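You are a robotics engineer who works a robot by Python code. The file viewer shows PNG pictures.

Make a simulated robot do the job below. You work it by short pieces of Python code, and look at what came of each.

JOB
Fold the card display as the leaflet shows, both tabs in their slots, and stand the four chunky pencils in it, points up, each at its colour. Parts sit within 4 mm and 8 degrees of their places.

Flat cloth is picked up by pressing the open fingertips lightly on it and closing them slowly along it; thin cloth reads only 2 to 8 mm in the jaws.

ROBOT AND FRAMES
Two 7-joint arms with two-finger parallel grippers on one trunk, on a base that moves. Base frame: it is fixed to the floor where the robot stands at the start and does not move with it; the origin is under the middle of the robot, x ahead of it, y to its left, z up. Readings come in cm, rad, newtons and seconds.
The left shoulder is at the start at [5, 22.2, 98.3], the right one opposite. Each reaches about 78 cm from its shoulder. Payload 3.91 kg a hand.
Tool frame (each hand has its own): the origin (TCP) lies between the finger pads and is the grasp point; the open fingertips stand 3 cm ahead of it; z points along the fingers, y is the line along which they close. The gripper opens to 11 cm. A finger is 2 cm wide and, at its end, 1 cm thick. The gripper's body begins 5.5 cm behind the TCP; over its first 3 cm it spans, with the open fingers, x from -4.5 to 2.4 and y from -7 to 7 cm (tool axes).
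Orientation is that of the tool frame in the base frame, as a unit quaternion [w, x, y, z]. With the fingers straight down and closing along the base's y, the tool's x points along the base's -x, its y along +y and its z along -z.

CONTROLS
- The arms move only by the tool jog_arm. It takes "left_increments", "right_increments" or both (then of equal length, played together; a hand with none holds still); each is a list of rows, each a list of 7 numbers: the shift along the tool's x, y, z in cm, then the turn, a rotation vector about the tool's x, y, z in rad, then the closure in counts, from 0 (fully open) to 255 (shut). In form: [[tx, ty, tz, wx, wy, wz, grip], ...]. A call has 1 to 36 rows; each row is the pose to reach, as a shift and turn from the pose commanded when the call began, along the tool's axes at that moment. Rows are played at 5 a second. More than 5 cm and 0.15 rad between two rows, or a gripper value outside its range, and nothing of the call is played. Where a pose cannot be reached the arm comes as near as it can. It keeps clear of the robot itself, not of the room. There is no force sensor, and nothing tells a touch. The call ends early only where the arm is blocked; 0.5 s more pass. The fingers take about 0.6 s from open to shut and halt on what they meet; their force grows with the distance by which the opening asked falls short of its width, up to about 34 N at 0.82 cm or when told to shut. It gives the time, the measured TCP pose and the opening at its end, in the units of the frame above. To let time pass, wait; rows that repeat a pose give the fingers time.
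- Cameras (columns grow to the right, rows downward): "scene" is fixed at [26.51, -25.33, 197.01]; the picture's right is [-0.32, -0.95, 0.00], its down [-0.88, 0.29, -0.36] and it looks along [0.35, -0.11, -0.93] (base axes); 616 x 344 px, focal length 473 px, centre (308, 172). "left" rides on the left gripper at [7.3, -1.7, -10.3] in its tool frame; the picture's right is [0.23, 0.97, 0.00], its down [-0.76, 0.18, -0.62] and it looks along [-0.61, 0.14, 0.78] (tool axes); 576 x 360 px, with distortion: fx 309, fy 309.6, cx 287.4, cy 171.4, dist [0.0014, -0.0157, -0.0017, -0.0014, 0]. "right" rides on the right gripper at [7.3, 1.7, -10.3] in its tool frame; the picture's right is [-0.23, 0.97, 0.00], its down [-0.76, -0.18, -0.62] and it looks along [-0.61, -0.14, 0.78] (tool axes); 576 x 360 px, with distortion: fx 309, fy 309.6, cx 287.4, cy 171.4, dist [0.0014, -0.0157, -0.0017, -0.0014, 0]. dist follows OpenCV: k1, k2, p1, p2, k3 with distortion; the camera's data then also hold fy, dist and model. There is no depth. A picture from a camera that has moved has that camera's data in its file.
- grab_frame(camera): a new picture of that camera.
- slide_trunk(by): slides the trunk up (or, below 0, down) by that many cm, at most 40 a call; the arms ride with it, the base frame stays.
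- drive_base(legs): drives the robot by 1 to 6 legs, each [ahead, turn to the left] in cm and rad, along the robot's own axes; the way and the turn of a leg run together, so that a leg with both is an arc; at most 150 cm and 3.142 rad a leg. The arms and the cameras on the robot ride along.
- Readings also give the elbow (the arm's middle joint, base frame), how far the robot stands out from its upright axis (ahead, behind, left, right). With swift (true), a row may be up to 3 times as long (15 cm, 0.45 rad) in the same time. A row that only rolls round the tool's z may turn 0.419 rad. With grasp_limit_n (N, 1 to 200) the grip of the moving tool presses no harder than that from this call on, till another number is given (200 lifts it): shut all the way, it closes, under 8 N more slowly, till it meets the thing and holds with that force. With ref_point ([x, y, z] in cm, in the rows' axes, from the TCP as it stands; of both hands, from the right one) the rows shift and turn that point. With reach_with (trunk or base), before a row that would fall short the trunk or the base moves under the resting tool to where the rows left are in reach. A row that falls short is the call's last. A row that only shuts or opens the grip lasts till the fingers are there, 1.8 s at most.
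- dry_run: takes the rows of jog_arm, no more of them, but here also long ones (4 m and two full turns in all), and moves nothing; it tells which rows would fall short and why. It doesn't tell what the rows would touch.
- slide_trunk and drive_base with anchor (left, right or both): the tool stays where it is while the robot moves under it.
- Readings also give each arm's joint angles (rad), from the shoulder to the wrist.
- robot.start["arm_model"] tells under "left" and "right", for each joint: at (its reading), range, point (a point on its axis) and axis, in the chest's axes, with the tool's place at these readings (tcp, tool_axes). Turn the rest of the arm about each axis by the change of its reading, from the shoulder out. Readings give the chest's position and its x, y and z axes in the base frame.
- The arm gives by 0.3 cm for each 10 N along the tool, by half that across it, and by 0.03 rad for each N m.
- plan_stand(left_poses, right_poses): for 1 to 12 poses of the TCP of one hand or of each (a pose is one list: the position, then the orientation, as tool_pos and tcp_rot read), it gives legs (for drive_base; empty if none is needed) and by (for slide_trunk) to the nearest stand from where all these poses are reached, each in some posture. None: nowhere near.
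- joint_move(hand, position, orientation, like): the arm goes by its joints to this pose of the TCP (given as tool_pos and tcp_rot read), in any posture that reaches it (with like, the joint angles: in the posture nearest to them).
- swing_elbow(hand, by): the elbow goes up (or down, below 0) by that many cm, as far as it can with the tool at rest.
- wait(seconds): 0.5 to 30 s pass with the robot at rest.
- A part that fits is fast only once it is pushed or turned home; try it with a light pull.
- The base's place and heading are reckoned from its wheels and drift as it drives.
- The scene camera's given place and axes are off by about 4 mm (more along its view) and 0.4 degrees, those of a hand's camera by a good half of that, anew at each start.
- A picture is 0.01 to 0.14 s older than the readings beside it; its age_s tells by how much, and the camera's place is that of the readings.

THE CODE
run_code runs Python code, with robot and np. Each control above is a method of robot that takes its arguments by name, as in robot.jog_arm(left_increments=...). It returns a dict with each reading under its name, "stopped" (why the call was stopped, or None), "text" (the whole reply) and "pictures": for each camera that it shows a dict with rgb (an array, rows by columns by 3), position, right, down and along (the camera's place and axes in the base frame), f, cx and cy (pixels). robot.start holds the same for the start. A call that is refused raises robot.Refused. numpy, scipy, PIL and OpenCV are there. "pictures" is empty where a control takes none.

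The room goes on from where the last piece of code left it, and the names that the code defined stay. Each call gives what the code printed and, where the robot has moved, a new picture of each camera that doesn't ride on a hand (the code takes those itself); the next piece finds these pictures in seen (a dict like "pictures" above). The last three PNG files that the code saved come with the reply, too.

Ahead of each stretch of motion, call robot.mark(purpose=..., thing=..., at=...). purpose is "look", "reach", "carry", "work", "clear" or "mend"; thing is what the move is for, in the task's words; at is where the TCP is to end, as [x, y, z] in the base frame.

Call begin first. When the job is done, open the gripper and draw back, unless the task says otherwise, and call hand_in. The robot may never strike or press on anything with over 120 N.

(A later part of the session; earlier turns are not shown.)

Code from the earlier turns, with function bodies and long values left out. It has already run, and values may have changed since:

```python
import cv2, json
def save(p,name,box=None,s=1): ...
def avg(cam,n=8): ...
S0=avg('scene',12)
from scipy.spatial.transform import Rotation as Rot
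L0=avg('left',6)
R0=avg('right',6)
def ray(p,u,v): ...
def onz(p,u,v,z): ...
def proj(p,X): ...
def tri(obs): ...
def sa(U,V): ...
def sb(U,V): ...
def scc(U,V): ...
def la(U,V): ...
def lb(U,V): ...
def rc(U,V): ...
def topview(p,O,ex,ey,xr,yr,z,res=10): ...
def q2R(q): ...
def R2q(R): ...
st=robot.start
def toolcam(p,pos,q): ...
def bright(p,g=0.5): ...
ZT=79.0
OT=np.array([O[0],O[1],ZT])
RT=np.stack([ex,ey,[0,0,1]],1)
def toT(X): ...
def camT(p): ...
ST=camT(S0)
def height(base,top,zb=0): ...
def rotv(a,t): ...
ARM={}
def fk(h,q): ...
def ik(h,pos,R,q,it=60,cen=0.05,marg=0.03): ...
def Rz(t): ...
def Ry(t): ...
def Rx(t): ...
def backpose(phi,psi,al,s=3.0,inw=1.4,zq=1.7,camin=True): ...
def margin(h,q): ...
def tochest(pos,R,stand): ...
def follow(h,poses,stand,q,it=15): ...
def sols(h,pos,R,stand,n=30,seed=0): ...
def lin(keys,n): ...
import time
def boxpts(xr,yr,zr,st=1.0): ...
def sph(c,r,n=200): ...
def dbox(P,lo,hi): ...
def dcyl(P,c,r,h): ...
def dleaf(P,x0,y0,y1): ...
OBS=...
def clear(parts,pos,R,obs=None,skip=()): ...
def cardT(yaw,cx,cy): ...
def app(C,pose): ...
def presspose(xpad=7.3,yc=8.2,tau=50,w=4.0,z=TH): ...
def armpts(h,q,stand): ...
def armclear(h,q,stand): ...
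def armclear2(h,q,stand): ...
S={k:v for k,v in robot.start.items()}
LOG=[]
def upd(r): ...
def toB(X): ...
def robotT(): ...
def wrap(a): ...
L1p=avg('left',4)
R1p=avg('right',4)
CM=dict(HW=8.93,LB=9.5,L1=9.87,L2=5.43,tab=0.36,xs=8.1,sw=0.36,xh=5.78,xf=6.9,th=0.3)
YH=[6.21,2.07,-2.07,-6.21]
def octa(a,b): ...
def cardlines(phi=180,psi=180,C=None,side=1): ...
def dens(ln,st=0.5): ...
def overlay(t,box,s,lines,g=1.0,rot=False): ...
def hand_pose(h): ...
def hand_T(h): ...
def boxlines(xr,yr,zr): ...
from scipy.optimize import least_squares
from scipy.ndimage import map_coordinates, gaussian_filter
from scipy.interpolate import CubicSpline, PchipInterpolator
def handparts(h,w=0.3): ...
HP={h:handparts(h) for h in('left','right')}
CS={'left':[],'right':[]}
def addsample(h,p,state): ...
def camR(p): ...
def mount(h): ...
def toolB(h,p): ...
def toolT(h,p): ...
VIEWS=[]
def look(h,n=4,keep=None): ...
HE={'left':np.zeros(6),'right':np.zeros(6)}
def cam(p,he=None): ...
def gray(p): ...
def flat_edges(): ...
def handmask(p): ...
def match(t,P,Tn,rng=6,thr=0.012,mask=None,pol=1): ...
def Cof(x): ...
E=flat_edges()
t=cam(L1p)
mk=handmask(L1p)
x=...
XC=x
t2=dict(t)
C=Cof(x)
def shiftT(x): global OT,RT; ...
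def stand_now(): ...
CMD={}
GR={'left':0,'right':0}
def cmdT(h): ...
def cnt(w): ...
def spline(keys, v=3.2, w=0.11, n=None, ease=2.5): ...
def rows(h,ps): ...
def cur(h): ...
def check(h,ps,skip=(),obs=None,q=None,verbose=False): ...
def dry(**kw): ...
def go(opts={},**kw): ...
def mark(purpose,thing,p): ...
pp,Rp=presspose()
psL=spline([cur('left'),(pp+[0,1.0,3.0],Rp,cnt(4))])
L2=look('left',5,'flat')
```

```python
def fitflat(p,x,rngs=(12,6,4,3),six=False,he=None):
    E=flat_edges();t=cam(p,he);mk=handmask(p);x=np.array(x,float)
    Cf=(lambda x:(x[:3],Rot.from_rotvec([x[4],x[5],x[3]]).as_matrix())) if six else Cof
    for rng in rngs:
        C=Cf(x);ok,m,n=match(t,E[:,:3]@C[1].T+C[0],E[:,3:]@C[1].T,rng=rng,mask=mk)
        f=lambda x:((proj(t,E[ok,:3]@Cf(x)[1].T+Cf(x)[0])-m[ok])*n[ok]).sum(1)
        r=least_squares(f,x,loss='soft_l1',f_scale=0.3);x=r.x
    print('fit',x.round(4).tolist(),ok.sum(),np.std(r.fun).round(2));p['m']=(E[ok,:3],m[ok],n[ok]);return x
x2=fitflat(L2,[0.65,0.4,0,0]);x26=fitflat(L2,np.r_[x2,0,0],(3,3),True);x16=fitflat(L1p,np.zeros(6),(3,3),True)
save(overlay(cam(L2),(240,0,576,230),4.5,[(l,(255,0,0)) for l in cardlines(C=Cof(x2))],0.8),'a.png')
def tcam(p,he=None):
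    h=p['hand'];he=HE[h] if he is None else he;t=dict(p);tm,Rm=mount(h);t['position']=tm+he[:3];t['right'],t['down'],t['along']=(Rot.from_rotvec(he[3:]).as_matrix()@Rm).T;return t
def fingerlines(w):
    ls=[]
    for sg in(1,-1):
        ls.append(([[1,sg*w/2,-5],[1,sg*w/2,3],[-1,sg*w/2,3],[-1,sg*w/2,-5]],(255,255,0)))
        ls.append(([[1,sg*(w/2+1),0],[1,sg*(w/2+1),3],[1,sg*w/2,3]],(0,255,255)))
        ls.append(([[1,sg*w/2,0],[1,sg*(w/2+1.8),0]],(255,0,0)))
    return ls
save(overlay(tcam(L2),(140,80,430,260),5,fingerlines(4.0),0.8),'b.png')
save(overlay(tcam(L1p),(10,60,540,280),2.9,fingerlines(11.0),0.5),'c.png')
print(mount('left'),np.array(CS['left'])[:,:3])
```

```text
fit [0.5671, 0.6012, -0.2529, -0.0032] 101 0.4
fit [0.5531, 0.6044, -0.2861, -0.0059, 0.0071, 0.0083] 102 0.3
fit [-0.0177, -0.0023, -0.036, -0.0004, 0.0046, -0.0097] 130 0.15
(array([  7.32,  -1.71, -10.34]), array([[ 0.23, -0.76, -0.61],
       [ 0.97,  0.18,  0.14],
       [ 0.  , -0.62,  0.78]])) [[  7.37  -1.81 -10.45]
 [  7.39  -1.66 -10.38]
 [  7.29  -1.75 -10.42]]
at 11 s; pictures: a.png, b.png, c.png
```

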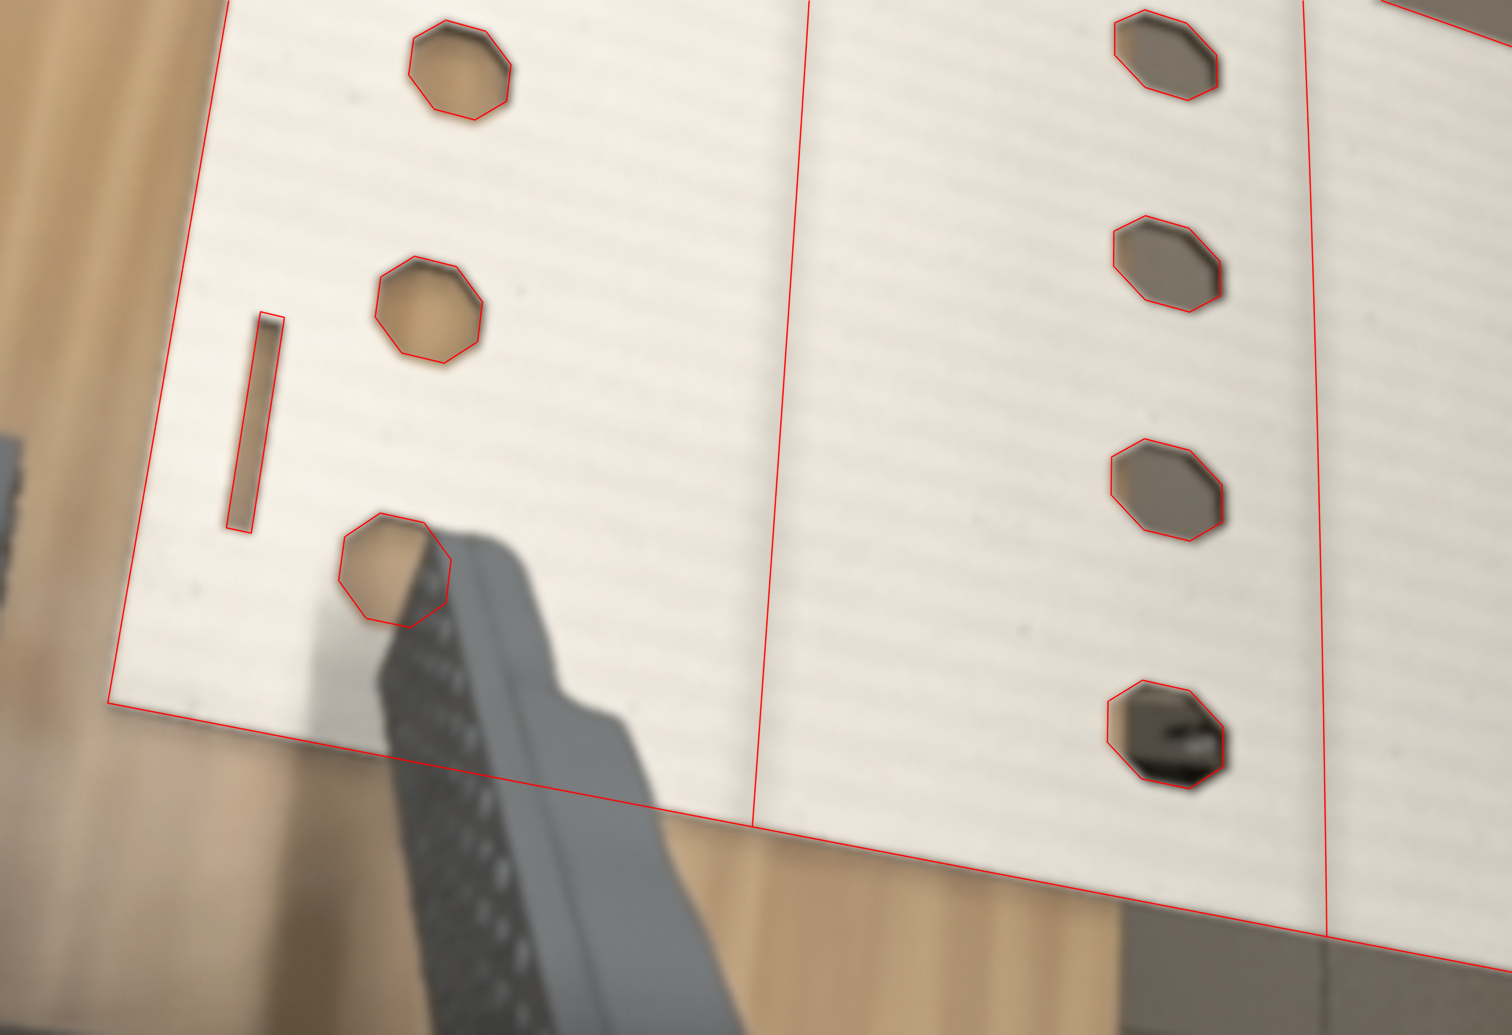

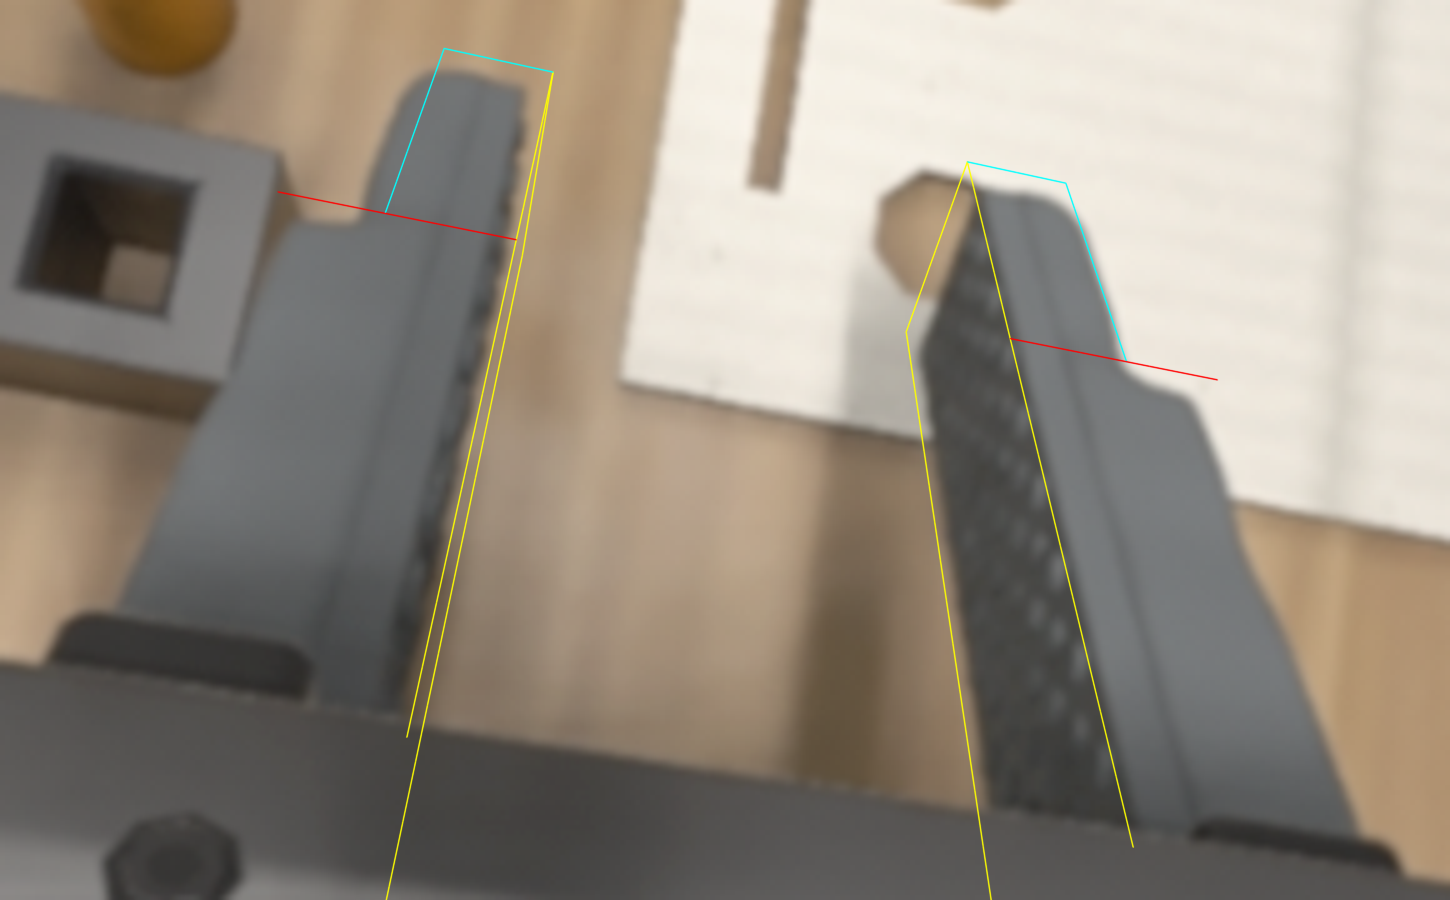

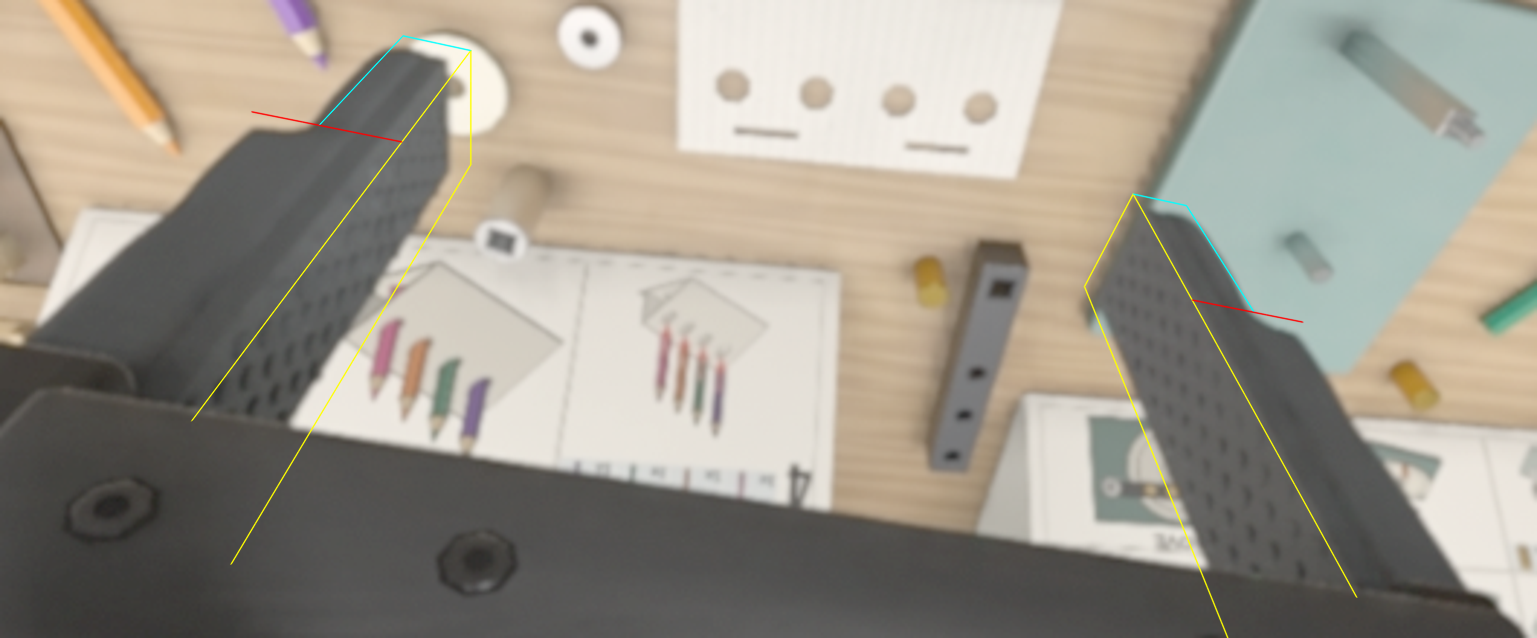

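```python
def px(U,V,s,x0,y0): return np.array([U/s+x0-.5,V/s+y0-.5])
def refine_screw(p,uv,r=16):
    g=gaussian_filter(p['rgb'].astype(float).mean(2),1.0);u,v=np.round(uv).astype(int);return uv
# finger features: (picture, side, xsign, w, pixel)
FF=[(L1p,-1,1,11,px(445,62,2.9,10,60)),(L1p,-1,-1,11,px(447,172,2.9,10,60)),(L1p,1,1,11,px(1147,208,2.9,10,60)),(L1p,1,-1,11,px(1098,298,2.9,10,60)),
(L2,-1,1,4.01,px(524,90,5,140,80)),(L2,1,1,4.01,px(977,190,5,140,80)),(L2,1,-1,4.01,px(921,352,5,140,80)),
(R1p,1,1,11,px(180,130,6,380,55)),(R1p,1,-1,11,px(176,358,6,380,55)),(R1p,-1,1,11,px(860,100,6,30,110)),(R1p,-1,-1,11,px(955,290,6,30,110))]
SCR=[(L1p,[px(*a,2,0,0) for a in((97,470),(349,507),(866,579),(1041,600))]),(R1p,[px(*a,2,0,0) for a in((123,570),(296,545),(794,475),(1036,439))])]
def gripres(hes,g):
    res=[]
    for p,sg,xs,w,uv in FF: res+=list((proj(tcam(p,hes[p['hand']]),[xs*g[0],sg*(w/2+g[1]),g[2]])[0]-uv)/0.7)
    for p,uvs in SCR: res+=list(((proj(tcam(p,hes[p['hand']]),[[g[3],y,g[4]] for y in(-g[5],-g[6],g[6],g[5])])-np.array(uvs))/0.6).ravel())
    res+=[(g[0]-1)/.07,(g[2]-3)/.07,(g[3]-2.4)/.1,g[1]/.3]
    for h in hes: res+=list(hes[h][:3]/0.2)+list(hes[h][3:]/0.004)
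    return res
def BA(views,poseSig=0.03):
    nv=len(views)
    def f(x):
        hes={'left':x[:6],'right':x[6:12]};g=x[12:19];C=Cof(x[19:23]);sc=x[23];res=gripres(hes,g)+[sc/0.004]
        for i,p in enumerate(views):
            P,m,n=p['m'];d=x[24+6*i:30+6*i];t=cam(p,hes[p['hand']]);t['position']=t['position']+d[:3]
            t['right'],t['down'],t['along']=(Rot.from_rotvec(d[3:]).as_matrix()@camR(t)).T
            res+=list(((proj(t,(P*[1+sc,1+sc,1])@C[1].T+C[0])-m)*n).sum(1)/0.8)+list(d[:3]/poseSig)+list(d[3:]/(poseSig/40))
        return np.array(res)
    x0=np.r_[np.zeros(12),1,0.2,3,2.4,-6,4.5,2,np.zeros(5+6*nv)]
    r=least_squares(f,x0,x_scale='jac');x=r.x;sd=np.sqrt(np.diag(np.linalg.inv(r.jac.T@r.jac)))
    print('cost',2*r.cost,len(r.fun),'grip part',np.sum(r.fun[:len(gripres({'left':x[:6],'right':x[6:12]},x[12:19]))]**2))
    for n,s in(('left',slice(0,6)),('right',slice(6,12)),('g',slice(12,19)),('card',slice(19,24))):print(n,x[s].round(4).tolist(),sd[s].round(3).tolist())
    print('pose',x[24:].reshape(-1,6).round(3).tolist());return x
xb=BA([L1p,L2]);xb2=BA([L1p,L2],0.3)
S2=avg('scene',8);ST2=camT(S2);ST2.update({k:ST[k] for k in('position','right','down','along')})
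p,R=toolT('left',L2)
save(overlay(ST2,(255,130,385,230),9,[(l,(255,0,0)) for l in cardlines()]+[(np.array(l)@R.T+p-[.567,.6,-.25],c) for l,c in fingerlines(4)],0.7),'a.png')
```

```text
cost 67.7643271667901 299 grip part 23.99214746239184
left [-0.0866, 0.14, 0.5341, 0.0021, -0.0007, 0.0029] [0.045, 0.026, 0.073, 0.001, 0.001, 0.002]
right [-0.1254, -0.1405, 0.1848, -0.0, -0.0009, -0.0019] [0.047, 0.029, 0.075, 0.002, 0.002, 0.002]
g [0.9449, 0.1071, 2.9602, 2.3656, -6.4435, 4.586, 2.5134] [0.012, 0.025, 0.057, 0.049, 0.07, 0.048, 0.027]
card [0.333, 0.087, -0.9444, -0.0043, 0.0107] [0.036, 0.05, 0.082, 0.002, 0.002]
pose [[0.026, 0.018, 0.014, 0.001, -0.001, -0.0], [-0.026, -0.018, -0.014, -0.0, -0.0, 0.0]]
cost 44.008962071707415 299 grip part 18.462855999646234
left [-0.0402, 0.1167, 0.3852, 0.0024, 0.0015, 0.0017] [0.05, 0.031, 0.086, 0.002, 0.003, 0.002]
right [-0.0757, -0.1217, 0.0384, 0.0002, 0.0004, -0.0017] [0.051, 0.031, 0.087, 0.002, 0.003, 0.002]
g [0.9537, 0.1535, 2.9531, 2.368, -6.5446, 4.6362, 2.5412] [0.012, 0.027, 0.064, 0.053, 0.082, 0.052, 0.03]
card [0.2885, 0.0957, -0.5363, -0.0043, 0.0017] [0.246, 0.248, 0.263, 0.006, 0.004]
pose [[0.279, 0.098, -0.048, 0.001, 0.0, -0.002], [-0.279, -0.098, 0.048, -0.004, -0.004, 0.001]]
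at 11 s; pictures: a.png
```

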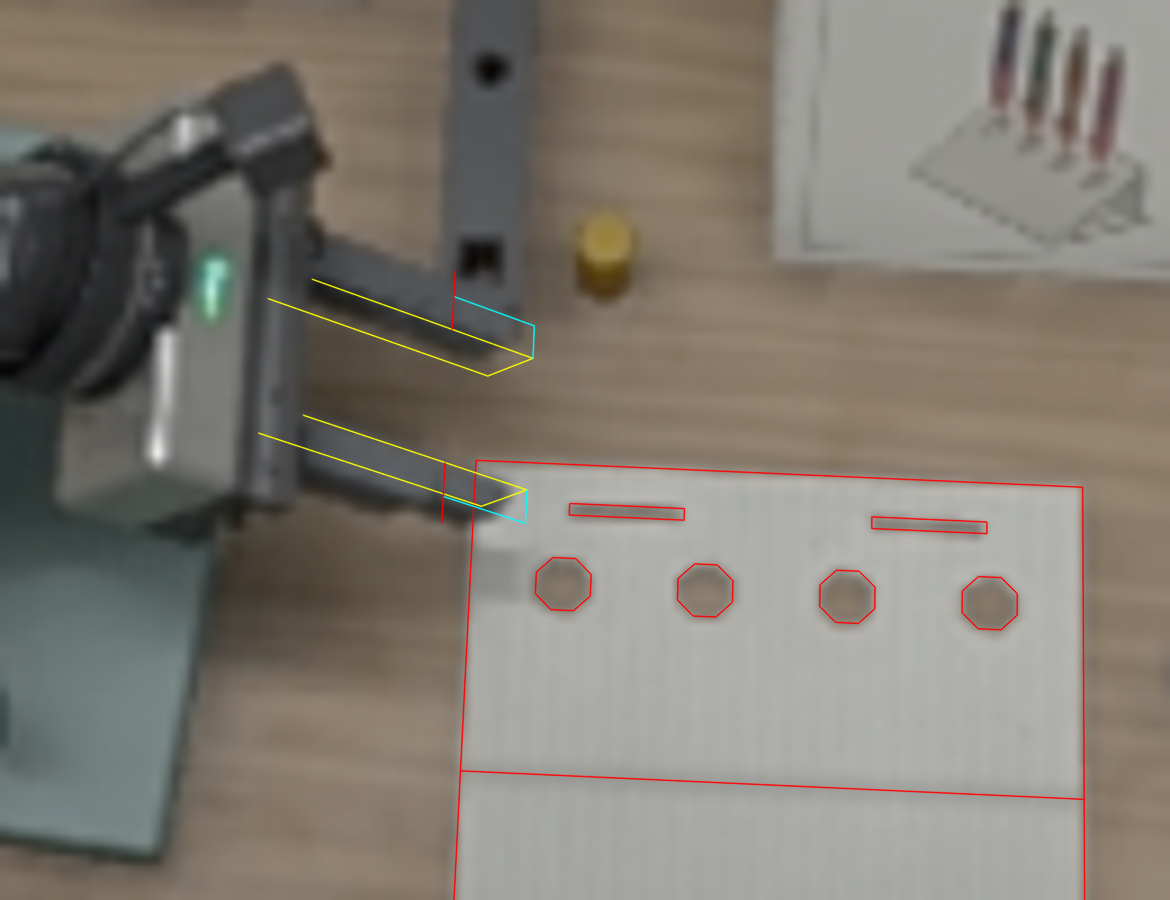

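```python
CM.update(HW=9.0,LB=9.6,L1=9.98,L2=5.49,tab=0.36,xs=8.19,sw=0.36,xh=5.85,xf=6.98,th=0.25);YH[:]=[6.28,2.095,-2.095,-6.28]
L1=9.98;HW=9.0;TH=0.25
HE['left']=xb[:6].copy();HE['right']=xb[6:12].copy()
shiftT([xb[19],xb[20],xb[21]+0.05,xb[22]]);ZT=OT[2];print(OT)
fitflat(L1p,np.zeros(4),(4,3));fitflat(L2,np.zeros(4),(5,3))
xb=BA([L1p,L2])
def refit_scene(p):
    # put the scene camera into the card's frame
    global ST
    t=dict(p);t.update({k:ST[k] for k in('position','right','down','along')});E=flat_edges();x=np.array([0.3,0,-1.,0])
    for rng in(3,2,2):
        C=Cof(x);ok,m,n=match(t,E[:,:3]@C[1].T+C[0],E[:,3:]@C[1].T,rng=rng)
        r=least_squares(lambda x:((proj(t,E[ok,:3]@Cof(x)[1].T+Cof(x)[0])-m[ok])*n[ok]).sum(1),x,loss='soft_l1',f_scale=0.2);x=r.x
    print('scene',x,ok.sum(),np.std(r.fun));return x
xs_=refit_scene(S0)
def sceneT(p):
    t=dict(p);t.update(SCAM);return t
# keep the card where the scene camera saw it, with the table 0.95 lower
o_,d_=ST['position'],np.array([0,0,0.2])-ST['position'];c_=o_+d_*(-0.95+0.25-o_[2])/d_[2]
SCAM={k:ST[k] for k in('right','down','along')};SCAM['position']=ST['position']-np.array([c_[0],c_[1],-0.95]);print(SCAM['position'])
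ST=sceneT(S0)
print('tube',tri([(ST,*sa(866,194)),(cam(L1p),366/2-.5,287/2-.5)]),height(sa(838,246),sa(866,194)))
print('post',tri([(ST,*sb(801,800)),(cam(L1p),1031/2-.5,208/2-.5)]))
print('edge',onz(ST,*sa(0,700),0),onz(ST,*sa(980,750),0),onz(cam(L2),1222/2.5-.5,560/2.5-.5,0))
sd=stand_now()
def pinchpose(phi,psi,al,s,inw):
    # fingertip centre at s from the ridge and inw inside the right edge; camera toward the tabs
    return backpose(phi,psi,al,s=s,inw=inw,zq=3.0,camin=False)
pre=pinchpose(180,180,0,3.1,-2.5)
qs=sols('right',*pre,sd,30)
q0=np.array(S['right_joint angles'])
for q in qs: print(q,armpts('right',q,sd)[3])
qt,_,_=ik('right',*tochest(*pre,sd),[-0.2,0.3,0.,2.19,-1.55,1.27,-2.7],it=60);print('qt',qt)
for a in np.linspace(0,1,11):
    q=q0+a*(qt-q0);p,R,_,_=fk('right',q);p=Rz(sd[2])@p+[sd[0],sd[1],sd[3]-ZT];R=Rz(sd[2])@R
    print(round(a,1),p,R[:,2],clear(handparts('right',11),p,R),armclear2('right',q,sd))
```

```text
[ 56.34 -44.32  78.18]
fit [-0.0992, -0.0562, 0.0502, 0.0015] 131 0.19
fit [0.0368, 0.0444, 0.0237, -0.0002] 105 0.33
cost 55.95739212677939 303 grip part 21.52776710113211
left [-0.064, 0.1334, 0.4858, 0.0022, -0.0009, 0.0026] [0.046, 0.026, 0.073, 0.001, 0.001, 0.002]
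right [-0.1034, -0.1345, 0.1358, 0.0001, -0.001, -0.0018] [0.047, 0.029, 0.075, 0.002, 0.002, 0.002]
g [0.9475, 0.1201, 2.9461, 2.3713, -6.4815, 4.6014, 2.522] [0.012, 0.025, 0.057, 0.049, 0.07, 0.048, 0.027]
card [-0.0264, -0.0098, -0.0288, 0.0004, 0.0045] [0.036, 0.05, 0.082, 0.002, 0.002]
pose [[0.018, 0.013, 0.017, 0.0, -0.001, -0.0], [-0.018, -0.013, -0.017, -0.0, -0.0, 0.0]]
scene [ 0.34 -0.05 -1.32  0.  ] 226 0.15583055088887954
[-34.06   6.91 118.96]
tube (array([ 12.43, -16.95,   5.86]), [0.07329354087656562, 0.07329354087655972]) (array([ 12.66, -16.98,   0.  ]), array([ 12.66, -16.99,   5.39]))
post (array([-0.03, 22.38, 11.17]), [0.16601894145266818, 0.16601894145267032])
edge [-6.6 14.1  0. ] [ -6.76 -21.6    0.  ] [-6.43 10.7   0.  ]
[ 0.08  0.4   0.01  1.83 -1.14  1.61 -2.82] [-40.95 -31.51  -7.13]
[ 0.17  0.8  -0.37  1.82  2.35 -1.26  0.08] [-40.99 -40.85  -0.6 ]
[ 1.6   1.04 -2.33  1.82 -2.82 -1.05 -0.85] [-30.57 -46.31  19.18]
[ 1.41  1.1  -2.07  1.83  0.16  1.02  2.42] [-32.5  -46.97  16.7 ]
qt [ 0.08  0.41  0.    1.83 -1.13  1.6  -2.83]
0.0 [-37.01 -53.75  20.93] [ 0.  0. -1.] (33.6, 'fing', 'table') (np.float64(32.0), 'press', 11)
0.1 [-41.38 -51.08  22.78] [-0.38  0.09 -0.92] (37.9, 'body', 'press') (np.float64(27.3), 'press', 11)
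0.2 [-43.45 -47.71  26.59] [-0.68  0.2  -0.71] (37.0, 'wrist', 'press') (np.float64(23.4), 'press', 11)
0.3 [-42.55 -43.81  31.06] [-0.85  0.33 -0.41] (33.4, 'wrist', 'press') (np.float64(20.2), 'table', 11)
0.4 [-38.68 -39.56  34.69] [-0.88  0.47 -0.1 ] (28.8, 'wrist', 'press') (np.float64(16.9), 'table', 11)
0.5 [-32.51 -35.12  36.15] [-0.78  0.61  0.17] (23.4, 'wrist', 'press') (np.float64(15.5), 'table', 11)
0.6 [-25.24 -30.62  34.5 ] [-0.59  0.73  0.34] (17.2, 'wrist', 'press') (np.float64(16.6), 'table', 14)
0.7 [-18.36 -26.2   29.46] [-0.36  0.84  0.4 ] (10.9, 'wrist', 'press') (np.float64(16.1), 'press', 25)
0.8 [-13.35 -21.96  21.36] [-0.16  0.93  0.34] (5.8, 'wrist', 'press') (np.float64(11.6), 'press', 27)
0.9 [-11.37 -18.02  11.14] [-0.03  0.98  0.19] (2.8, 'wrist', 'table') (np.float64(8.5), 'table', 27)
1.0 [-13.08 -14.5    0.12] [ 0.  1. -0.] (0.6, 'wrist', 'table') (np.float64(6.4), 'table', 27)
at 11 s; pictures: none, as the robot has not moved
```

```python
HE['left']=xb[:6].copy();HE['right']=xb[6:12].copy()
OBS['tube']=lambda P:dcyl(P,(12.55,-16.95),1.35,5.8)
pA,RA=pinchpose(180,180,-4,3.1,-2.5);tgt=np.array([-16.5,-19,5.0])
qt,ep,er=ik('right',*tochest(tgt,RA,sd),[0.1,0.4,0.,1.83,-1.14,1.6,-2.8],it=60);print(qt,ep)
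a0=cmdT('right')[0];dev=[]
for a in np.linspace(0,1,21):
    p=Rz(sd[2])@fk('right',q0+a*(qt-q0))[0]+[sd[0],sd[1],sd[3]-ZT];u=(tgt-a0)/np.linalg.norm(tgt-a0);dev.append(np.linalg.norm(np.cross(p-a0,u)))
print(max(dev))
mark('reach','card display',tgt)
try:
    r=upd(robot.joint_move(hand='right',position=toB(tgt).tolist(),orientation=R2q(RT@RA),like=qt.tolist()));print(r['text'])
    CMD['right']=(toB(tgt),RT@RA)
    R2=look('right',5,'flat');print(toolT('right',R2)[0])
    save(overlay(cam(R2),None,2.5,[(l,(255,0,0)) for l in cardlines()],0.8),'a.png')
except robot.Refused as e: print('refused',e)
```

```text
[-0.02  0.48  0.23  2.   -1.01  1.62 -2.69] 2.0097183471152322e-14
20.154888988182638
time: 18.3
left_tool_pos: [68.7, -37.58, 85.09]
left_tcp_rot: [-0.348, -0.513, 0.748, -0.238]
left_grip_width: 4.05
left_joint angles: [1.676, 0.845, -1.77, 1.442, 2.433, -0.962, 1.997]
left_elbow: [59.1, 0.47, 100.15]
right_tool_pos: [34.14, -55.97, 83.31]
right_tcp_rot: [0.156, 0.154, 0.69, 0.69]
right_grip_width: 11.01
right_joint angles: [-0.967, 2.011, 0.227, 1.998, -2.71, -1.126, -0.934]
right_elbow: [6.3, -76.1, 104.29]
trunk travel left (down, up): [-22.5, 25.7]
robot x, y, heading: [15.04, -24.66, -0.506]
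stands out: [58.3, 29.3, 49.8, 56.2]
chest position: [15.09, -24.64, 98.32]
chest axes: [[0.8752, -0.4837, 0.0], [0.4837, 0.8752, 0.0], [0.0, 0.0, 1.0]]
[-16.44 -18.94   4.99]
at 18 s; pictures: scene, a.png
```

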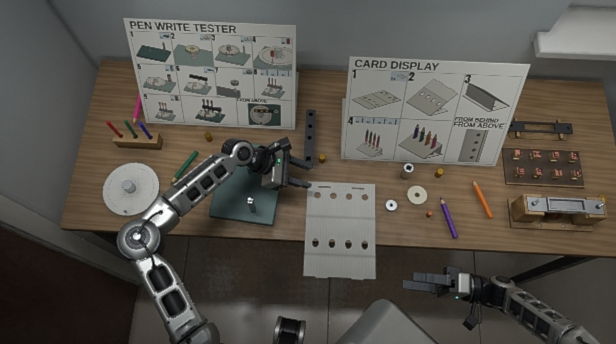

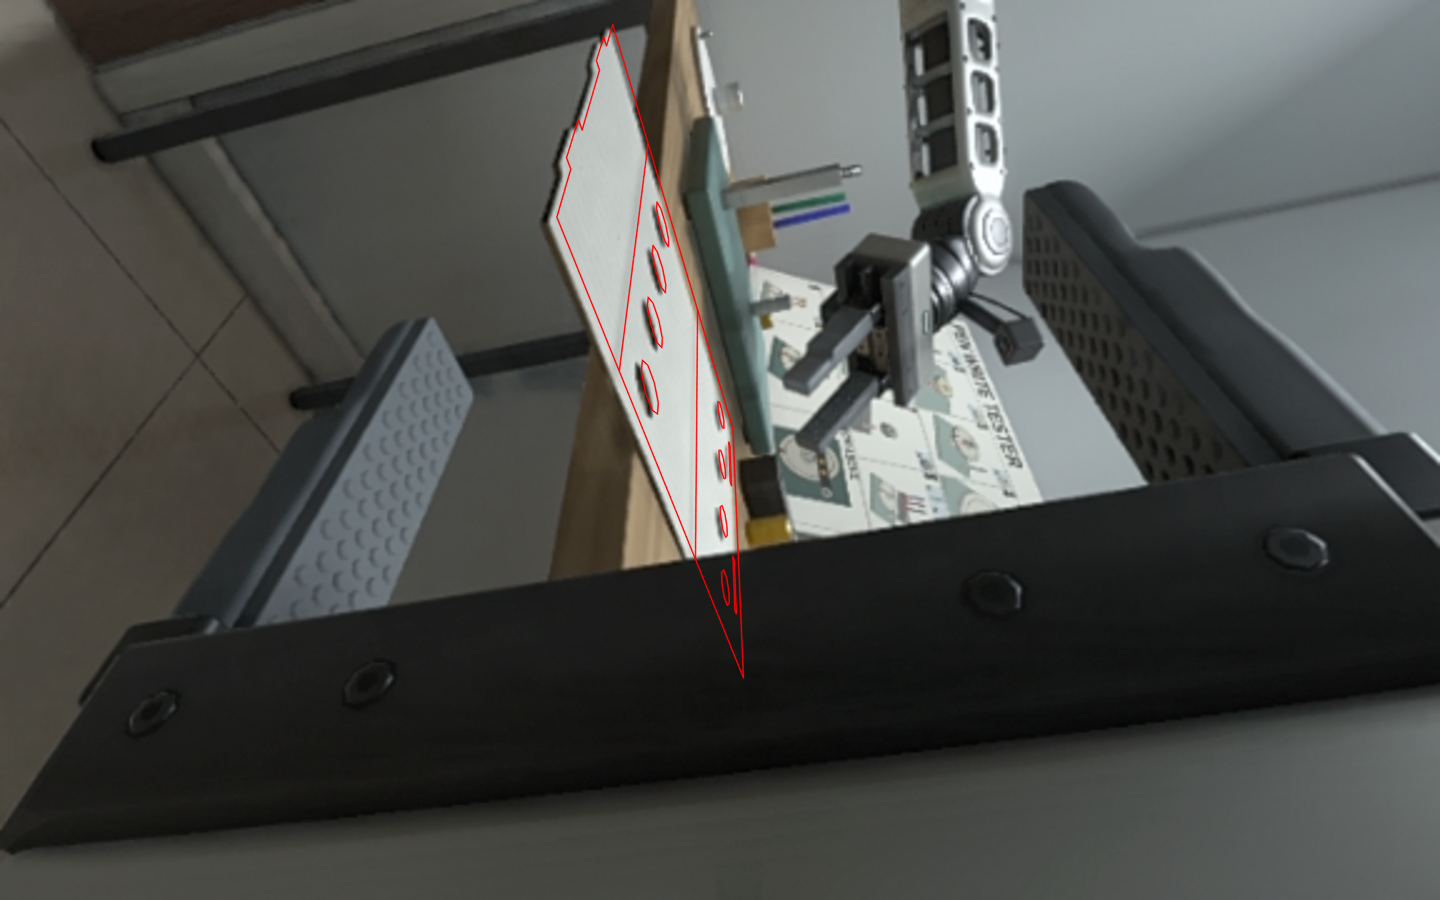

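```python
sd=stand_now()
keysA=[(180,180,-4,3.1,2.4),(80,180,-4,3.1,2.4),(80,85,-4,3.1,2.4)]
keysC=[(85,95,53,4.4,1.1),(45,72,53,4.4,1.1),(35,55,53,4.4,1.1)]
pathAC=lin(keysA,9)+lin([keysA[-1],keysC[0]],6)[1:]+lin(keysC,6)[1:]
psAC=[(*pinchpose(*k),250) for k in pathAC]
o=follow('right',[(p,R) for p,R,g in psAC],sd,np.array(S['right_joint angles']),it=30)
for k,x,p in list(zip(pathAC,o,psAC))[::2]: print(k[:3],x[0],'err %.2f %.2f'%x[1:],armpts('right',x[0],sd)[3],armclear2('right',x[0],sd),clear(HP['right'],p[0],p[1],skip=('fing',)))
dry(right=psAC[:19:2]);dry(right=psAC[::2])
```

```text
[180. 180.  -4.] [-1.12  2.54  0.21  2.03 -2.13 -1.09 -1.38] err 1.71 0.07 [-22.9 -38.9  29.1] (np.float64(9.2), 'table', 27) (2.2, 'wrist', 'table')
[157.78 180.    -4.  ] [-1.08  2.47  0.31  2.02 -2.21 -1.06 -0.84] err 0.00 0.00 [-24.51 -40.23  29.65] (np.float64(8.9), 'table', 27) (3.0, 'body', 'table')
[135.56 180.    -4.  ] [-0.97  2.47  0.36  1.97 -2.25 -1.05 -0.25] err 0.00 0.00 [-25.63 -39.97  32.08] (np.float64(11.0), 'table', 27) (5.0, 'body', 'table')
[113.33 180.    -4.  ] [-0.97  2.51  0.45  1.8  -2.3  -1.09  0.33] err 0.00 0.00 [-24.81 -38.87  32.65] (np.float64(13.5), 'table', 27) (7.6, 'body', 'table')
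[ 91.11 180.    -4.  ] [-1.1   2.54  0.64  1.55 -2.44 -1.13  0.93] err 0.00 0.00 [-22.75 -38.27  30.03] (np.float64(14.0), 'peg', 27) (7.9, 'body', 'peg')
[ 80.   169.44  -4.  ] [-1.12  2.54  0.68  1.49 -2.49 -1.11  1.37] err 1.57 0.07 [-22.56 -38.24  29.67] (np.float64(14.9), 'peg', 27) (4.5, 'body', 'tube')
[ 80.   148.33  -4.  ] [-1.12  2.54  0.67  1.48 -2.48 -1.1   1.74] err 2.48 0.11 [-22.56 -38.25  29.66] (np.float64(15.0), 'peg', 27) (2.4, 'body', 'tube')
[ 80.   127.22  -4.  ] [-1.12  2.54  0.66  1.49 -2.47 -1.1   2.08] err 3.33 0.14 [-22.57 -38.27  29.64] (np.float64(14.6), 'peg', 27) (1.8, 'body', 'tube')
[ 80.   106.11  -4.  ] [-1.12  2.54  0.63  1.5  -2.44 -1.09  2.41] err 4.03 0.17 [-22.58 -38.31  29.6 ] (np.float64(14.0), 'peg', 27) (1.9, 'body', 'disc')
[80. 85. -4.] [-1.12  2.54  0.6   1.53 -2.4  -1.09  2.73] err 4.49 0.19 [-22.59 -38.34  29.55] (np.float64(13.3), 'peg', 27) (-0.0, 'cam', 'tube')
[81.67 88.33 15.  ] [-1.12  2.54  0.57  1.62 -2.16 -0.91  2.46] err 1.20 0.05 [-22.61 -38.38  29.52] (np.float64(11.7), 'peg', 27) (1.4, 'body', 'peg')
[83.33 91.67 34.  ] [-1.1   2.47  0.59  1.86 -1.64 -0.7   1.87] err 0.00 0.00 [-23.96 -39.75  29.56] (np.float64(10.8), 'table', 27) (2.7, 'body', 'table')
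[85. 95. 53.] [-1.11  2.49  0.61  2.09 -0.9  -0.85  1.11] err 0.00 0.00 [-23.49 -39.32  29.49] (np.float64(11.5), 'table', 27) (2.6, 'body', 'table')
[71.67 87.33 53.  ] [-1.03  2.5   0.67  2.   -0.69 -0.44  1.26] err 0.00 0.00 [-24.1  -38.87  31.51] (np.float64(14.5), 'table', 27) (3.9, 'body', 'ring')
[58.33 79.67 53.  ] [-1.05  2.53  0.78  1.82 -1.6   0.03  2.46] err 0.01 0.00 [-23.28 -38.06  31.44] (np.float64(16.6), 'peg', 27) (4.1, 'body', 'ring')
[45. 72. 53.] [-1.12  2.54  0.89  1.65 -0.69  0.43  1.73] err 1.81 0.04 [-22.5  -38.    30.02] (np.float64(17.4), 'peg', 27) (4.2, 'body', 'ring')
[41.67 66.33 53.  ] [-1.12  2.54  0.9   1.61 -0.62  0.54  1.76] err 2.93 0.08 [-22.5  -38.    30.03] (np.float64(17.9), 'peg', 27) (3.2, 'body', 'tube')
[38.33 60.67 53.  ] [-1.12  2.54  0.9   1.58 -0.56  0.64  1.8 ] err 4.06 0.12 [-22.5  -38.    30.02] (np.float64(18.1), 'peg', 27) (2.2, 'body', 'tube')
[35. 55. 53.] [-1.12  2.54  0.89  1.55 -0.5   0.73  1.84] err 5.19 0.18 [-22.5  -38.    30.01] (np.float64(18.3), 'peg', 27) (1.1, 'body', 'tube')
right hand would fall short: row 1, 2, 6, 7, 8, 9, 10 (row 1: joint 1, 2 at its end (1 is at the shoulder); short by 2.5 cm and 0.0 rad; another posture of the arm reaches the last pose; with reach_with the robot looks for a place from which the rows are in reach)
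right hand would fall short: row 1, 2, 6, 7, 8, 9, 10, 11, 12, 13, 14, 15, 16, 17, 18, 19 (row 1: joint 1, 2 at its end (1 is at the shoulder); short by 2.5 cm and 0.0 rad; another posture of the arm reaches the last pose; with reach_with the robot looks for a place from which the rows are in reach)
at 18 s; pictures: scene
```

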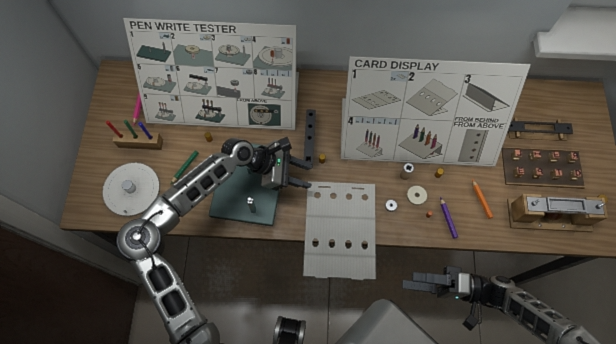

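```python
qn=np.array(S['right_joint angles'])
for dz in(-5,-9,-13):
    s2=(sd[0],sd[1],sd[2],sd[3]+dz);q,_,_=ik('right',*tochest(*cmdT('right'),s2),qn,it=40)
    o=follow('right',[(p,R) for p,R,g in psAC],s2,q,it=25)
    ql,ep,_=ik('left',*tochest(*presspose(),s2),S['left_joint angles'],it=40)
    print(dz,'err',np.array([x[1] for x in o[::3]]),'j7',np.array([x[0][6] for x in o[::3]]),'marg',min(margin('right',x[0]).min() for x in o),'left',ql,ep,armclear2('left',ql,s2))
def jpath(h,qa,qb,n=11,pr=True):
    for a in np.linspace(0,1,n):
        q=qa+a*(qb-qa);p,R,_,_=fk(h,q);p=Rz(sd[2])@p+[sd[0],sd[1],sd[3]-ZT];R=Rz(sd[2])@R
        print(round(a,1),p,R[:,2],clear(handparts(h,11),p,R),armclear2(h,q,sd))
jpath('right',qn,qt)
o=follow('right',[(p,R) for p,R,g in psAC],sd,qt,it=25)
for k,x,p in list(zip(pathAC,o,psAC))[::2]: print(k[:3],x[0],'err %.2f %.2f'%x[1:],armpts('right',x[0],sd)[3],armclear2('right',x[0],sd))
```

```text
-5 err [0.   0.   0.   0.   1.26 2.37 3.   0.   0.   0.   0.55 2.35 4.09] j7 [-1.23 -0.42  0.45  1.33  1.88  2.38  2.85  2.35  1.1   1.28  1.84  1.87  1.92] marg 0.029999999999999805 left [ 1.55  0.83 -1.54  1.42  2.27 -1.05  2.11] 1.0658141036401503e-14 (np.float64(7.4), 'post', 24)
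-9 err [0.   0.   0.   0.   0.56 1.57 2.06 0.   0.   0.   0.08 1.88 3.6 ] j7 [-1.11 -0.3   0.56  1.42  2.01  2.5   2.96  2.46  1.12  1.27  1.91  1.94  1.99] marg 0.029999999999999805 left [ 1.63  0.82 -1.53  1.41  2.29 -1.11  2.16] 1.0658141036401503e-14 (np.float64(7.2), 'post', 24)
-13 err [0.   0.   0.   0.   0.14 1.02 1.46 0.   0.   0.   0.02 1.76 3.43] j7 [-0.99 -0.17  0.67  1.52  2.15  2.62  2.97  2.58  1.16  1.45  1.97  2.    2.05] marg 0.029999999999999805 left [ 1.7   0.8  -1.51  1.38  2.31 -1.17  2.21] 7.160723346098895e-15 (np.float64(6.9), 'post', 24)
0.0 [-16.62 -18.97   4.97] [ 0.07  1.   -0.  ] (6.3, 'body', 'table') (np.float64(12.3), 'table', 27)
0.1 [-10.19 -22.92   5.49] [ 0.45  0.89 -0.03] (0.4, 'fing', 'table') (np.float64(13.6), 'table', 27)
0.2 [ -5.74 -28.54   5.62] [ 0.74  0.67 -0.06] (-1.4, 'fing', 'table') (np.float64(14.7), 'table', 27)
0.3 [ -3.66 -34.16   4.65] [ 0.89  0.43 -0.13] (-1.5, 'fing', 'table') (np.float64(15.6), 'table', 27)
0.4 [ -3.52 -38.1    2.44] [ 0.94  0.26 -0.24] (-0.8, 'fing', 'table') (np.float64(16.2), 'table', 27)
0.5 [ -4.51 -39.21  -0.39] [ 0.9   0.21 -0.37] (1.9, 'fing', 'table') (np.float64(16.4), 'table', 27)
0.6 [ -5.94 -37.25  -2.73] [ 0.83  0.3  -0.47] (0.7, 'fing', 'table') (np.float64(16.3), 'table', 27)
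0.7 [ -7.57 -32.87  -3.47] [ 0.73  0.49 -0.48] (-0.3, 'fing', 'table') (np.float64(15.7), 'table', 27)
0.8 [ -9.66 -27.4   -2.04] [ 0.57  0.72 -0.38] (1.5, 'fing', 'table') (np.float64(14.8), 'table', 27)
0.9 [-12.61 -22.35   1.2 ] [ 0.36  0.91 -0.2 ] (4.1, 'body', 'table') (np.float64(13.6), 'table', 27)
1.0 [-16.57 -18.91   5.11] [ 0.07  1.   -0.  ] (6.3, 'body', 'table') (np.float64(12.3), 'table', 27)
[180. 180.  -4.] [ 0.02  0.33 -0.06  1.94 -1.26  1.46 -2.79] err 0.00 0.00 [-42.3  -29.06  -8.03] (np.float64(7.9), 'table', 27)
[157.78 180.    -4.  ] [ 0.14  0.44 -0.12  2.02 -1.2   1.36 -2.25] err 0.00 0.00 [-39.49 -32.47  -6.34] (np.float64(8.9), 'table', 27)
[135.56 180.    -4.  ] [ 0.35  0.53 -0.23  1.97 -1.13  1.28 -1.77] err 0.00 0.00 [-34.84 -35.37  -3.46] (np.float64(10.9), 'table', 26)
[113.33 180.    -4.  ] [ 0.59  0.57 -0.37  1.8  -1.04  1.26 -1.39] err 0.00 0.00 [-29.97 -36.68   0.04] (np.float64(11.4), 'table', 23)
[ 91.11 180.    -4.  ] [ 0.81  0.54 -0.53  1.55 -0.95  1.28 -1.1 ] err 0.00 0.00 [-25.66 -36.35   3.41] (np.float64(10.9), 'table', 21)
[ 80.   169.44  -4.  ] [ 0.94  0.51 -0.66  1.35 -0.86  1.32 -0.84] err 0.00 0.00 [-23.25 -35.78   5.77] (np.float64(10.6), 'table', 20)
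[ 80.   148.33  -4.  ] [ 1.    0.51 -0.76  1.26 -0.76  1.32 -0.56] err 0.00 0.00 [-22.4  -35.79   7.08] (np.float64(10.5), 'table', 19)
[ 80.   127.22  -4.  ] [ 1.05  0.51 -0.86  1.18 -0.67  1.33 -0.28] err 0.00 0.00 [-21.81 -35.68   7.94] (np.float64(10.1), 'table', 19)
[ 80.   106.11  -4.  ] [ 1.07  0.51 -0.95  1.12 -0.58  1.33  0.01] err 0.00 0.00 [-21.55 -35.67   8.39] (np.float64(9.5), 'table', 20)
[80. 85. -4.] [ 1.08  0.53 -1.03  1.11 -0.49  1.32  0.3 ] err 0.00 0.00 [-21.69 -35.93   8.5 ] (np.float64(8.6), 'table', 20)
[81.67 88.33 15.  ] [ 0.98  0.75 -1.01  1.54 -0.59  0.81  0.35] err 0.00 0.00 [-26.61 -40.79   8.22] (np.float64(9.8), 'table', 23)
[83.33 91.67 34.  ] [ 0.97  0.9  -1.13  1.86 -0.78  0.27  0.5 ] err 0.00 0.00 [-29.75 -43.63   9.69] (np.float64(10.8), 'table', 27)
[85. 95. 53.] [ 1.38  0.94 -1.71  2.09 -0.68 -0.44  0.47] err 0.00 0.00 [-28.08 -44.53  16.18] (np.float64(11.5), 'table', 27)
[71.67 87.33 53.  ] [ 1.72  0.86 -1.95  2.    0.03 -0.3   0.26] err 0.00 0.00 [-25.85 -43.22  22.5 ] (np.float64(14.5), 'table', 27)
[58.33 79.67 53.  ] [ 2.12  0.58 -2.41  1.82  0.62 -0.    0.26] err 0.00 0.00 [-23.2  -37.5   32.18] (np.float64(16.6), 'peg', 27)
[45. 72. 53.] [ 2.12  0.42 -2.48  1.55 -0.1   0.42  1.3 ] err 0.00 0.00 [-20.77 -33.44  33.21] (np.float64(17.0), 'tube', 27)
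[41.67 66.33 53.  ] [ 2.    0.45 -2.31  1.42 -0.4   0.64  1.6 ] err 0.00 0.00 [-19.84 -34.24  30.35] (np.float64(16.1), 'tube', 27)
[38.33 60.67 53.  ] [ 1.85  0.46 -2.1   1.28 -0.59  0.88  1.78] err 0.00 0.00 [-18.73 -34.42  26.85] (np.float64(15.1), 'tube', 27)
[35. 55. 53.] [ 1.73  0.42 -1.93  1.12 -0.68  1.11  1.88] err 0.00 0.00 [-17.52 -33.33  23.98] (np.float64(14.0), 'tube', 27)
at 18 s; pictures: none, as the robot has not moved
```

```python
def fkT(h,q):
    p,R,_,_=fk(h,q);return Rz(sd[2])@p+[sd[0],sd[1],sd[3]-ZT],Rz(sd[2])@R
def jstats(qa,qb,n=17):
    Ps=[fkT('right',qa+a*(qb-qa)) for a in np.linspace(0,1,n)];P=np.array([p for p,R in Ps]);a,b=P[0],P[-1]
    t=np.clip((P-a)@(b-a)/((b-a)@(b-a)+1e-9),0,1);dev=np.linalg.norm(P-(a+t[:,None]*(b-a)),axis=1).max()
    return dev,min(a[2],b[2])-P[:,2].min(),np.linalg.norm(np.diff(P,axis=0),axis=1).sum(),Ps
print(jstats(q0,qn)[:3],jstats(q0,qt)[:3])
HO={k:v[::4] for k,v in handparts('right',11).items()};HO={'all':np.concatenate(list(HO.values()))}
rng=np.random.default_rng(1);best=[]
pin=pinchpose(180,180,-4,3.1,2.4)
def score(qb):
    dev,sink,L,Ps=jstats(qn,qb)
    if dev>17 or sink>3.5: return 1e3+dev+sink,None
    cl=min(clear(HO,p,R,obs=['table','press','tube','leafR'])[0] for p,R in Ps[2:]);cl=min(cl,min(dbox(HO['all']@R.T+p,(-16,-9,0),(10,9,.3)).min() for p,R in Ps))
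    p,R=Ps[-1];ang=Rot.from_matrix(R@pin[1].T).magnitude()
    back=min(min(pp_[0] for pp_,_ in Ps),armpts('right',qb,sd)[5][0])
    return L+np.linalg.norm(p-pin[0])+12*ang+20*max(0,5-cl)+5*max(0,-27-back)+10*np.abs(qb-qt)[[1,2,4,5,6]].mean(),(dev,sink,L,cl,p,ang)
m=ARM['right'];qb=qt.copy();sb_,inf=score(qb);t0=time.time();k=0
while time.time()-t0<50:
    k+=1;c=np.clip(qb+rng.normal(0,1,7)*rng.choice([0.03,0.1,0.3]),m['lo']+.2,m['hi']-.2)
    if c[5]<0.6 or c[1]>1.0:continue
    s,i=score(c)
    if s<sb_:qb,sb_,inf=c,s,i
print(k,qb,sb_,inf);jpath('right',qn,qb)
```

```text
(np.float64(37.64600618192459), np.float64(0.0), np.float64(143.93943915974074)) (np.float64(20.214010907903752), np.float64(0.0), np.float64(72.5247874210153))
6734 [ 0.56  0.99 -0.28  2.31 -1.4   0.6  -2.12] 124.417501374 (np.float64(15.33929436588686), np.float64(0.0), np.float64(38.11123325850139), 2.5, array([ -7.78, -13.12,  22.56]), 0.5832111189179241)
0.0 [-16.62 -18.97   4.97] [ 0.07  1.   -0.  ] (6.3, 'body', 'table') (np.float64(12.3), 'table', 27)
0.1 [-12.3  -20.99   7.25] [0.33 0.94 0.  ] (3.0, 'fing', 'table') (np.float64(13.9), 'table', 27)
0.2 [ -8.83 -23.48   9.64] [0.54 0.84 0.04] (2.6, 'fing', 'table') (np.float64(15.3), 'table', 27)
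0.3 [ -6.29 -25.91  11.8 ] [0.7  0.71 0.07] (4.4, 'fing', 'table') (np.float64(16.5), 'table', 27)
0.4 [ -4.55 -27.75  13.54] [0.8  0.59 0.1 ] (5.8, 'fing', 'table') (np.float64(17.5), 'table', 27)
0.5 [ -3.41 -28.53  14.86] [0.86 0.51 0.1 ] (7.0, 'fing', 'table') (np.float64(18.4), 'table', 27)
0.6 [ -2.75 -27.91  15.97] [0.88 0.48 0.08] (8.1, 'fing', 'table') (np.float64(19.2), 'table', 27)
0.7 [ -2.59 -25.79  17.14] [0.86 0.5  0.06] (9.0, 'fing', 'peg') (np.float64(20.1), 'table', 27)
0.8 [ -3.16 -22.33  18.64] [0.81 0.59 0.04] (10.1, 'fing', 'peg') (np.float64(21.4), 'table', 27)
0.9 [ -4.79 -17.91  20.51] [0.71 0.71 0.03] (12.6, 'fing', 'peg') (np.float64(23.1), 'table', 27)
1.0 [ -7.78 -13.12  22.56] [0.55 0.84 0.  ] (15.3, 'fing', 'table') (np.float64(24.6), 'table', 23)
at 18 s; pictures: none, as the robot has not moved
```

```python
def scoreAB(qa,qb):
    dev,sink,L,Ps=jstats(qa,qb,11);(pa,Ra),(pb,Rb)=Ps[0],Ps[-1];pn,Rn=cmdT('right')
    pen=5*(max(0,dev-12)+max(0,sink-1.5)+max(0,17-pa[2])+max(0,17-pb[2])+max(0,pa[0]+12)+max(0,pb[0]+12)+max(0,-25-min(p[0] for p,R in Ps))+max(0,max(p[1] for p,R in Ps)+15))
    return L+np.linalg.norm(pa-pn)+np.linalg.norm(pb-pin[0])+14*(Rot.from_matrix(Ra@Rn.T).magnitude()+Rot.from_matrix(Rb@pin[1].T).magnitude())+pen+15*np.abs(qb-qt)[[1,2,4,5,6]].mean(),(dev,sink,L,pa,pb)
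def optB(qa,qb,T=20,freeA=False):
    sb_,inf=scoreAB(qa,qb);t0=time.time()
    while time.time()-t0<T:
        sg=rng.choice([0.02,0.07,0.2]);c=np.clip(qb+rng.normal(0,1,7)*sg*(rng.random(7)<.5),m['lo']+.2,m['hi']-.2);a=np.clip(qa+freeA*rng.normal(0,1,7)*sg*(rng.random(7)<.4),m['lo']+.15,m['hi']-.15)
        if c[5]<0.8 or c[1]>1.0 or a[5]>-0.35:continue
        s,i=scoreAB(a,c)
        if s<sb_:qa,qb,sb_,inf=a,c,s,i
    print(qa,qb,sb_,inf);return qa,qb
qa,qb=optB(qn.copy(),qb,45,True);jpath('right',qa,qb)
pa,Ra=fkT('right',qa);ps=spline([cur('right'),(pa,Ra,cnt(4))]);check('right',ps);dry(right=ps)
```

```text
[-0.4   1.84 -0.05  2.36 -2.14 -0.78 -1.1 ] [ 0.3   0.79  0.1   2.31 -1.16  1.2  -2.14] 67.81233080757721 (np.float64(9.235707997359565), np.float64(1.469784407114311), np.float64(21.101155413713595), array([-13.45, -16.9 ,  16.99]), array([-14.38, -15.01,  17.28]))
0.0 [-13.45 -16.9   16.99] [0.49 0.84 0.23] (11.3, 'fing', 'table') (np.float64(20.4), 'table', 27)
0.1 [-10.62 -18.66  17.05] [0.62 0.76 0.19] (10.2, 'fing', 'table') (np.float64(20.7), 'table', 27)
0.2 [ -8.47 -20.34  16.93] [0.72 0.68 0.14] (9.6, 'fing', 'table') (np.float64(21.0), 'table', 27)
0.3 [ -7.   -21.64  16.62] [0.78 0.62 0.08] (9.2, 'fing', 'table') (np.float64(21.4), 'table', 27)
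0.4 [ -6.19 -22.3   16.19] [0.81 0.59 0.02] (8.8, 'fing', 'table') (np.float64(21.8), 'table', 27)
0.5 [ -6.01 -22.23  15.77] [ 0.8   0.59 -0.05] (8.4, 'fing', 'table') (np.float64(22.2), 'table', 27)
0.6 [ -6.44 -21.43  15.52] [ 0.77  0.63 -0.11] (8.2, 'fing', 'table') (np.float64(22.7), 'table', 27)
0.7 [ -7.51 -20.04  15.55] [ 0.7   0.7  -0.15] (8.4, 'fing', 'table') (np.float64(23.2), 'table', 27)
0.8 [ -9.2  -18.31  15.9 ] [ 0.59  0.79 -0.18] (9.0, 'fing', 'table') (np.float64(23.7), 'table', 27)
0.9 [-11.53 -16.53  16.53] [ 0.46  0.87 -0.19] (10.1, 'fing', 'table') (np.float64(24.1), 'table', 25)
1.0 [-14.38 -15.01  17.28] [ 0.29  0.94 -0.2 ] (12.0, 'fing', 'table') (np.float64(24.0), 'table', 23)
right 8 rows; hand (6.4, 'body', 'table') @ 0 arm (np.float64(12.5), 'table', 27) ikerr 0.00 marg 0.15 q [-0.42  1.94 -0.08  2.36 -2.05 -0.88 -1.17]
every row is in reach
at 18 s; pictures: scene
```

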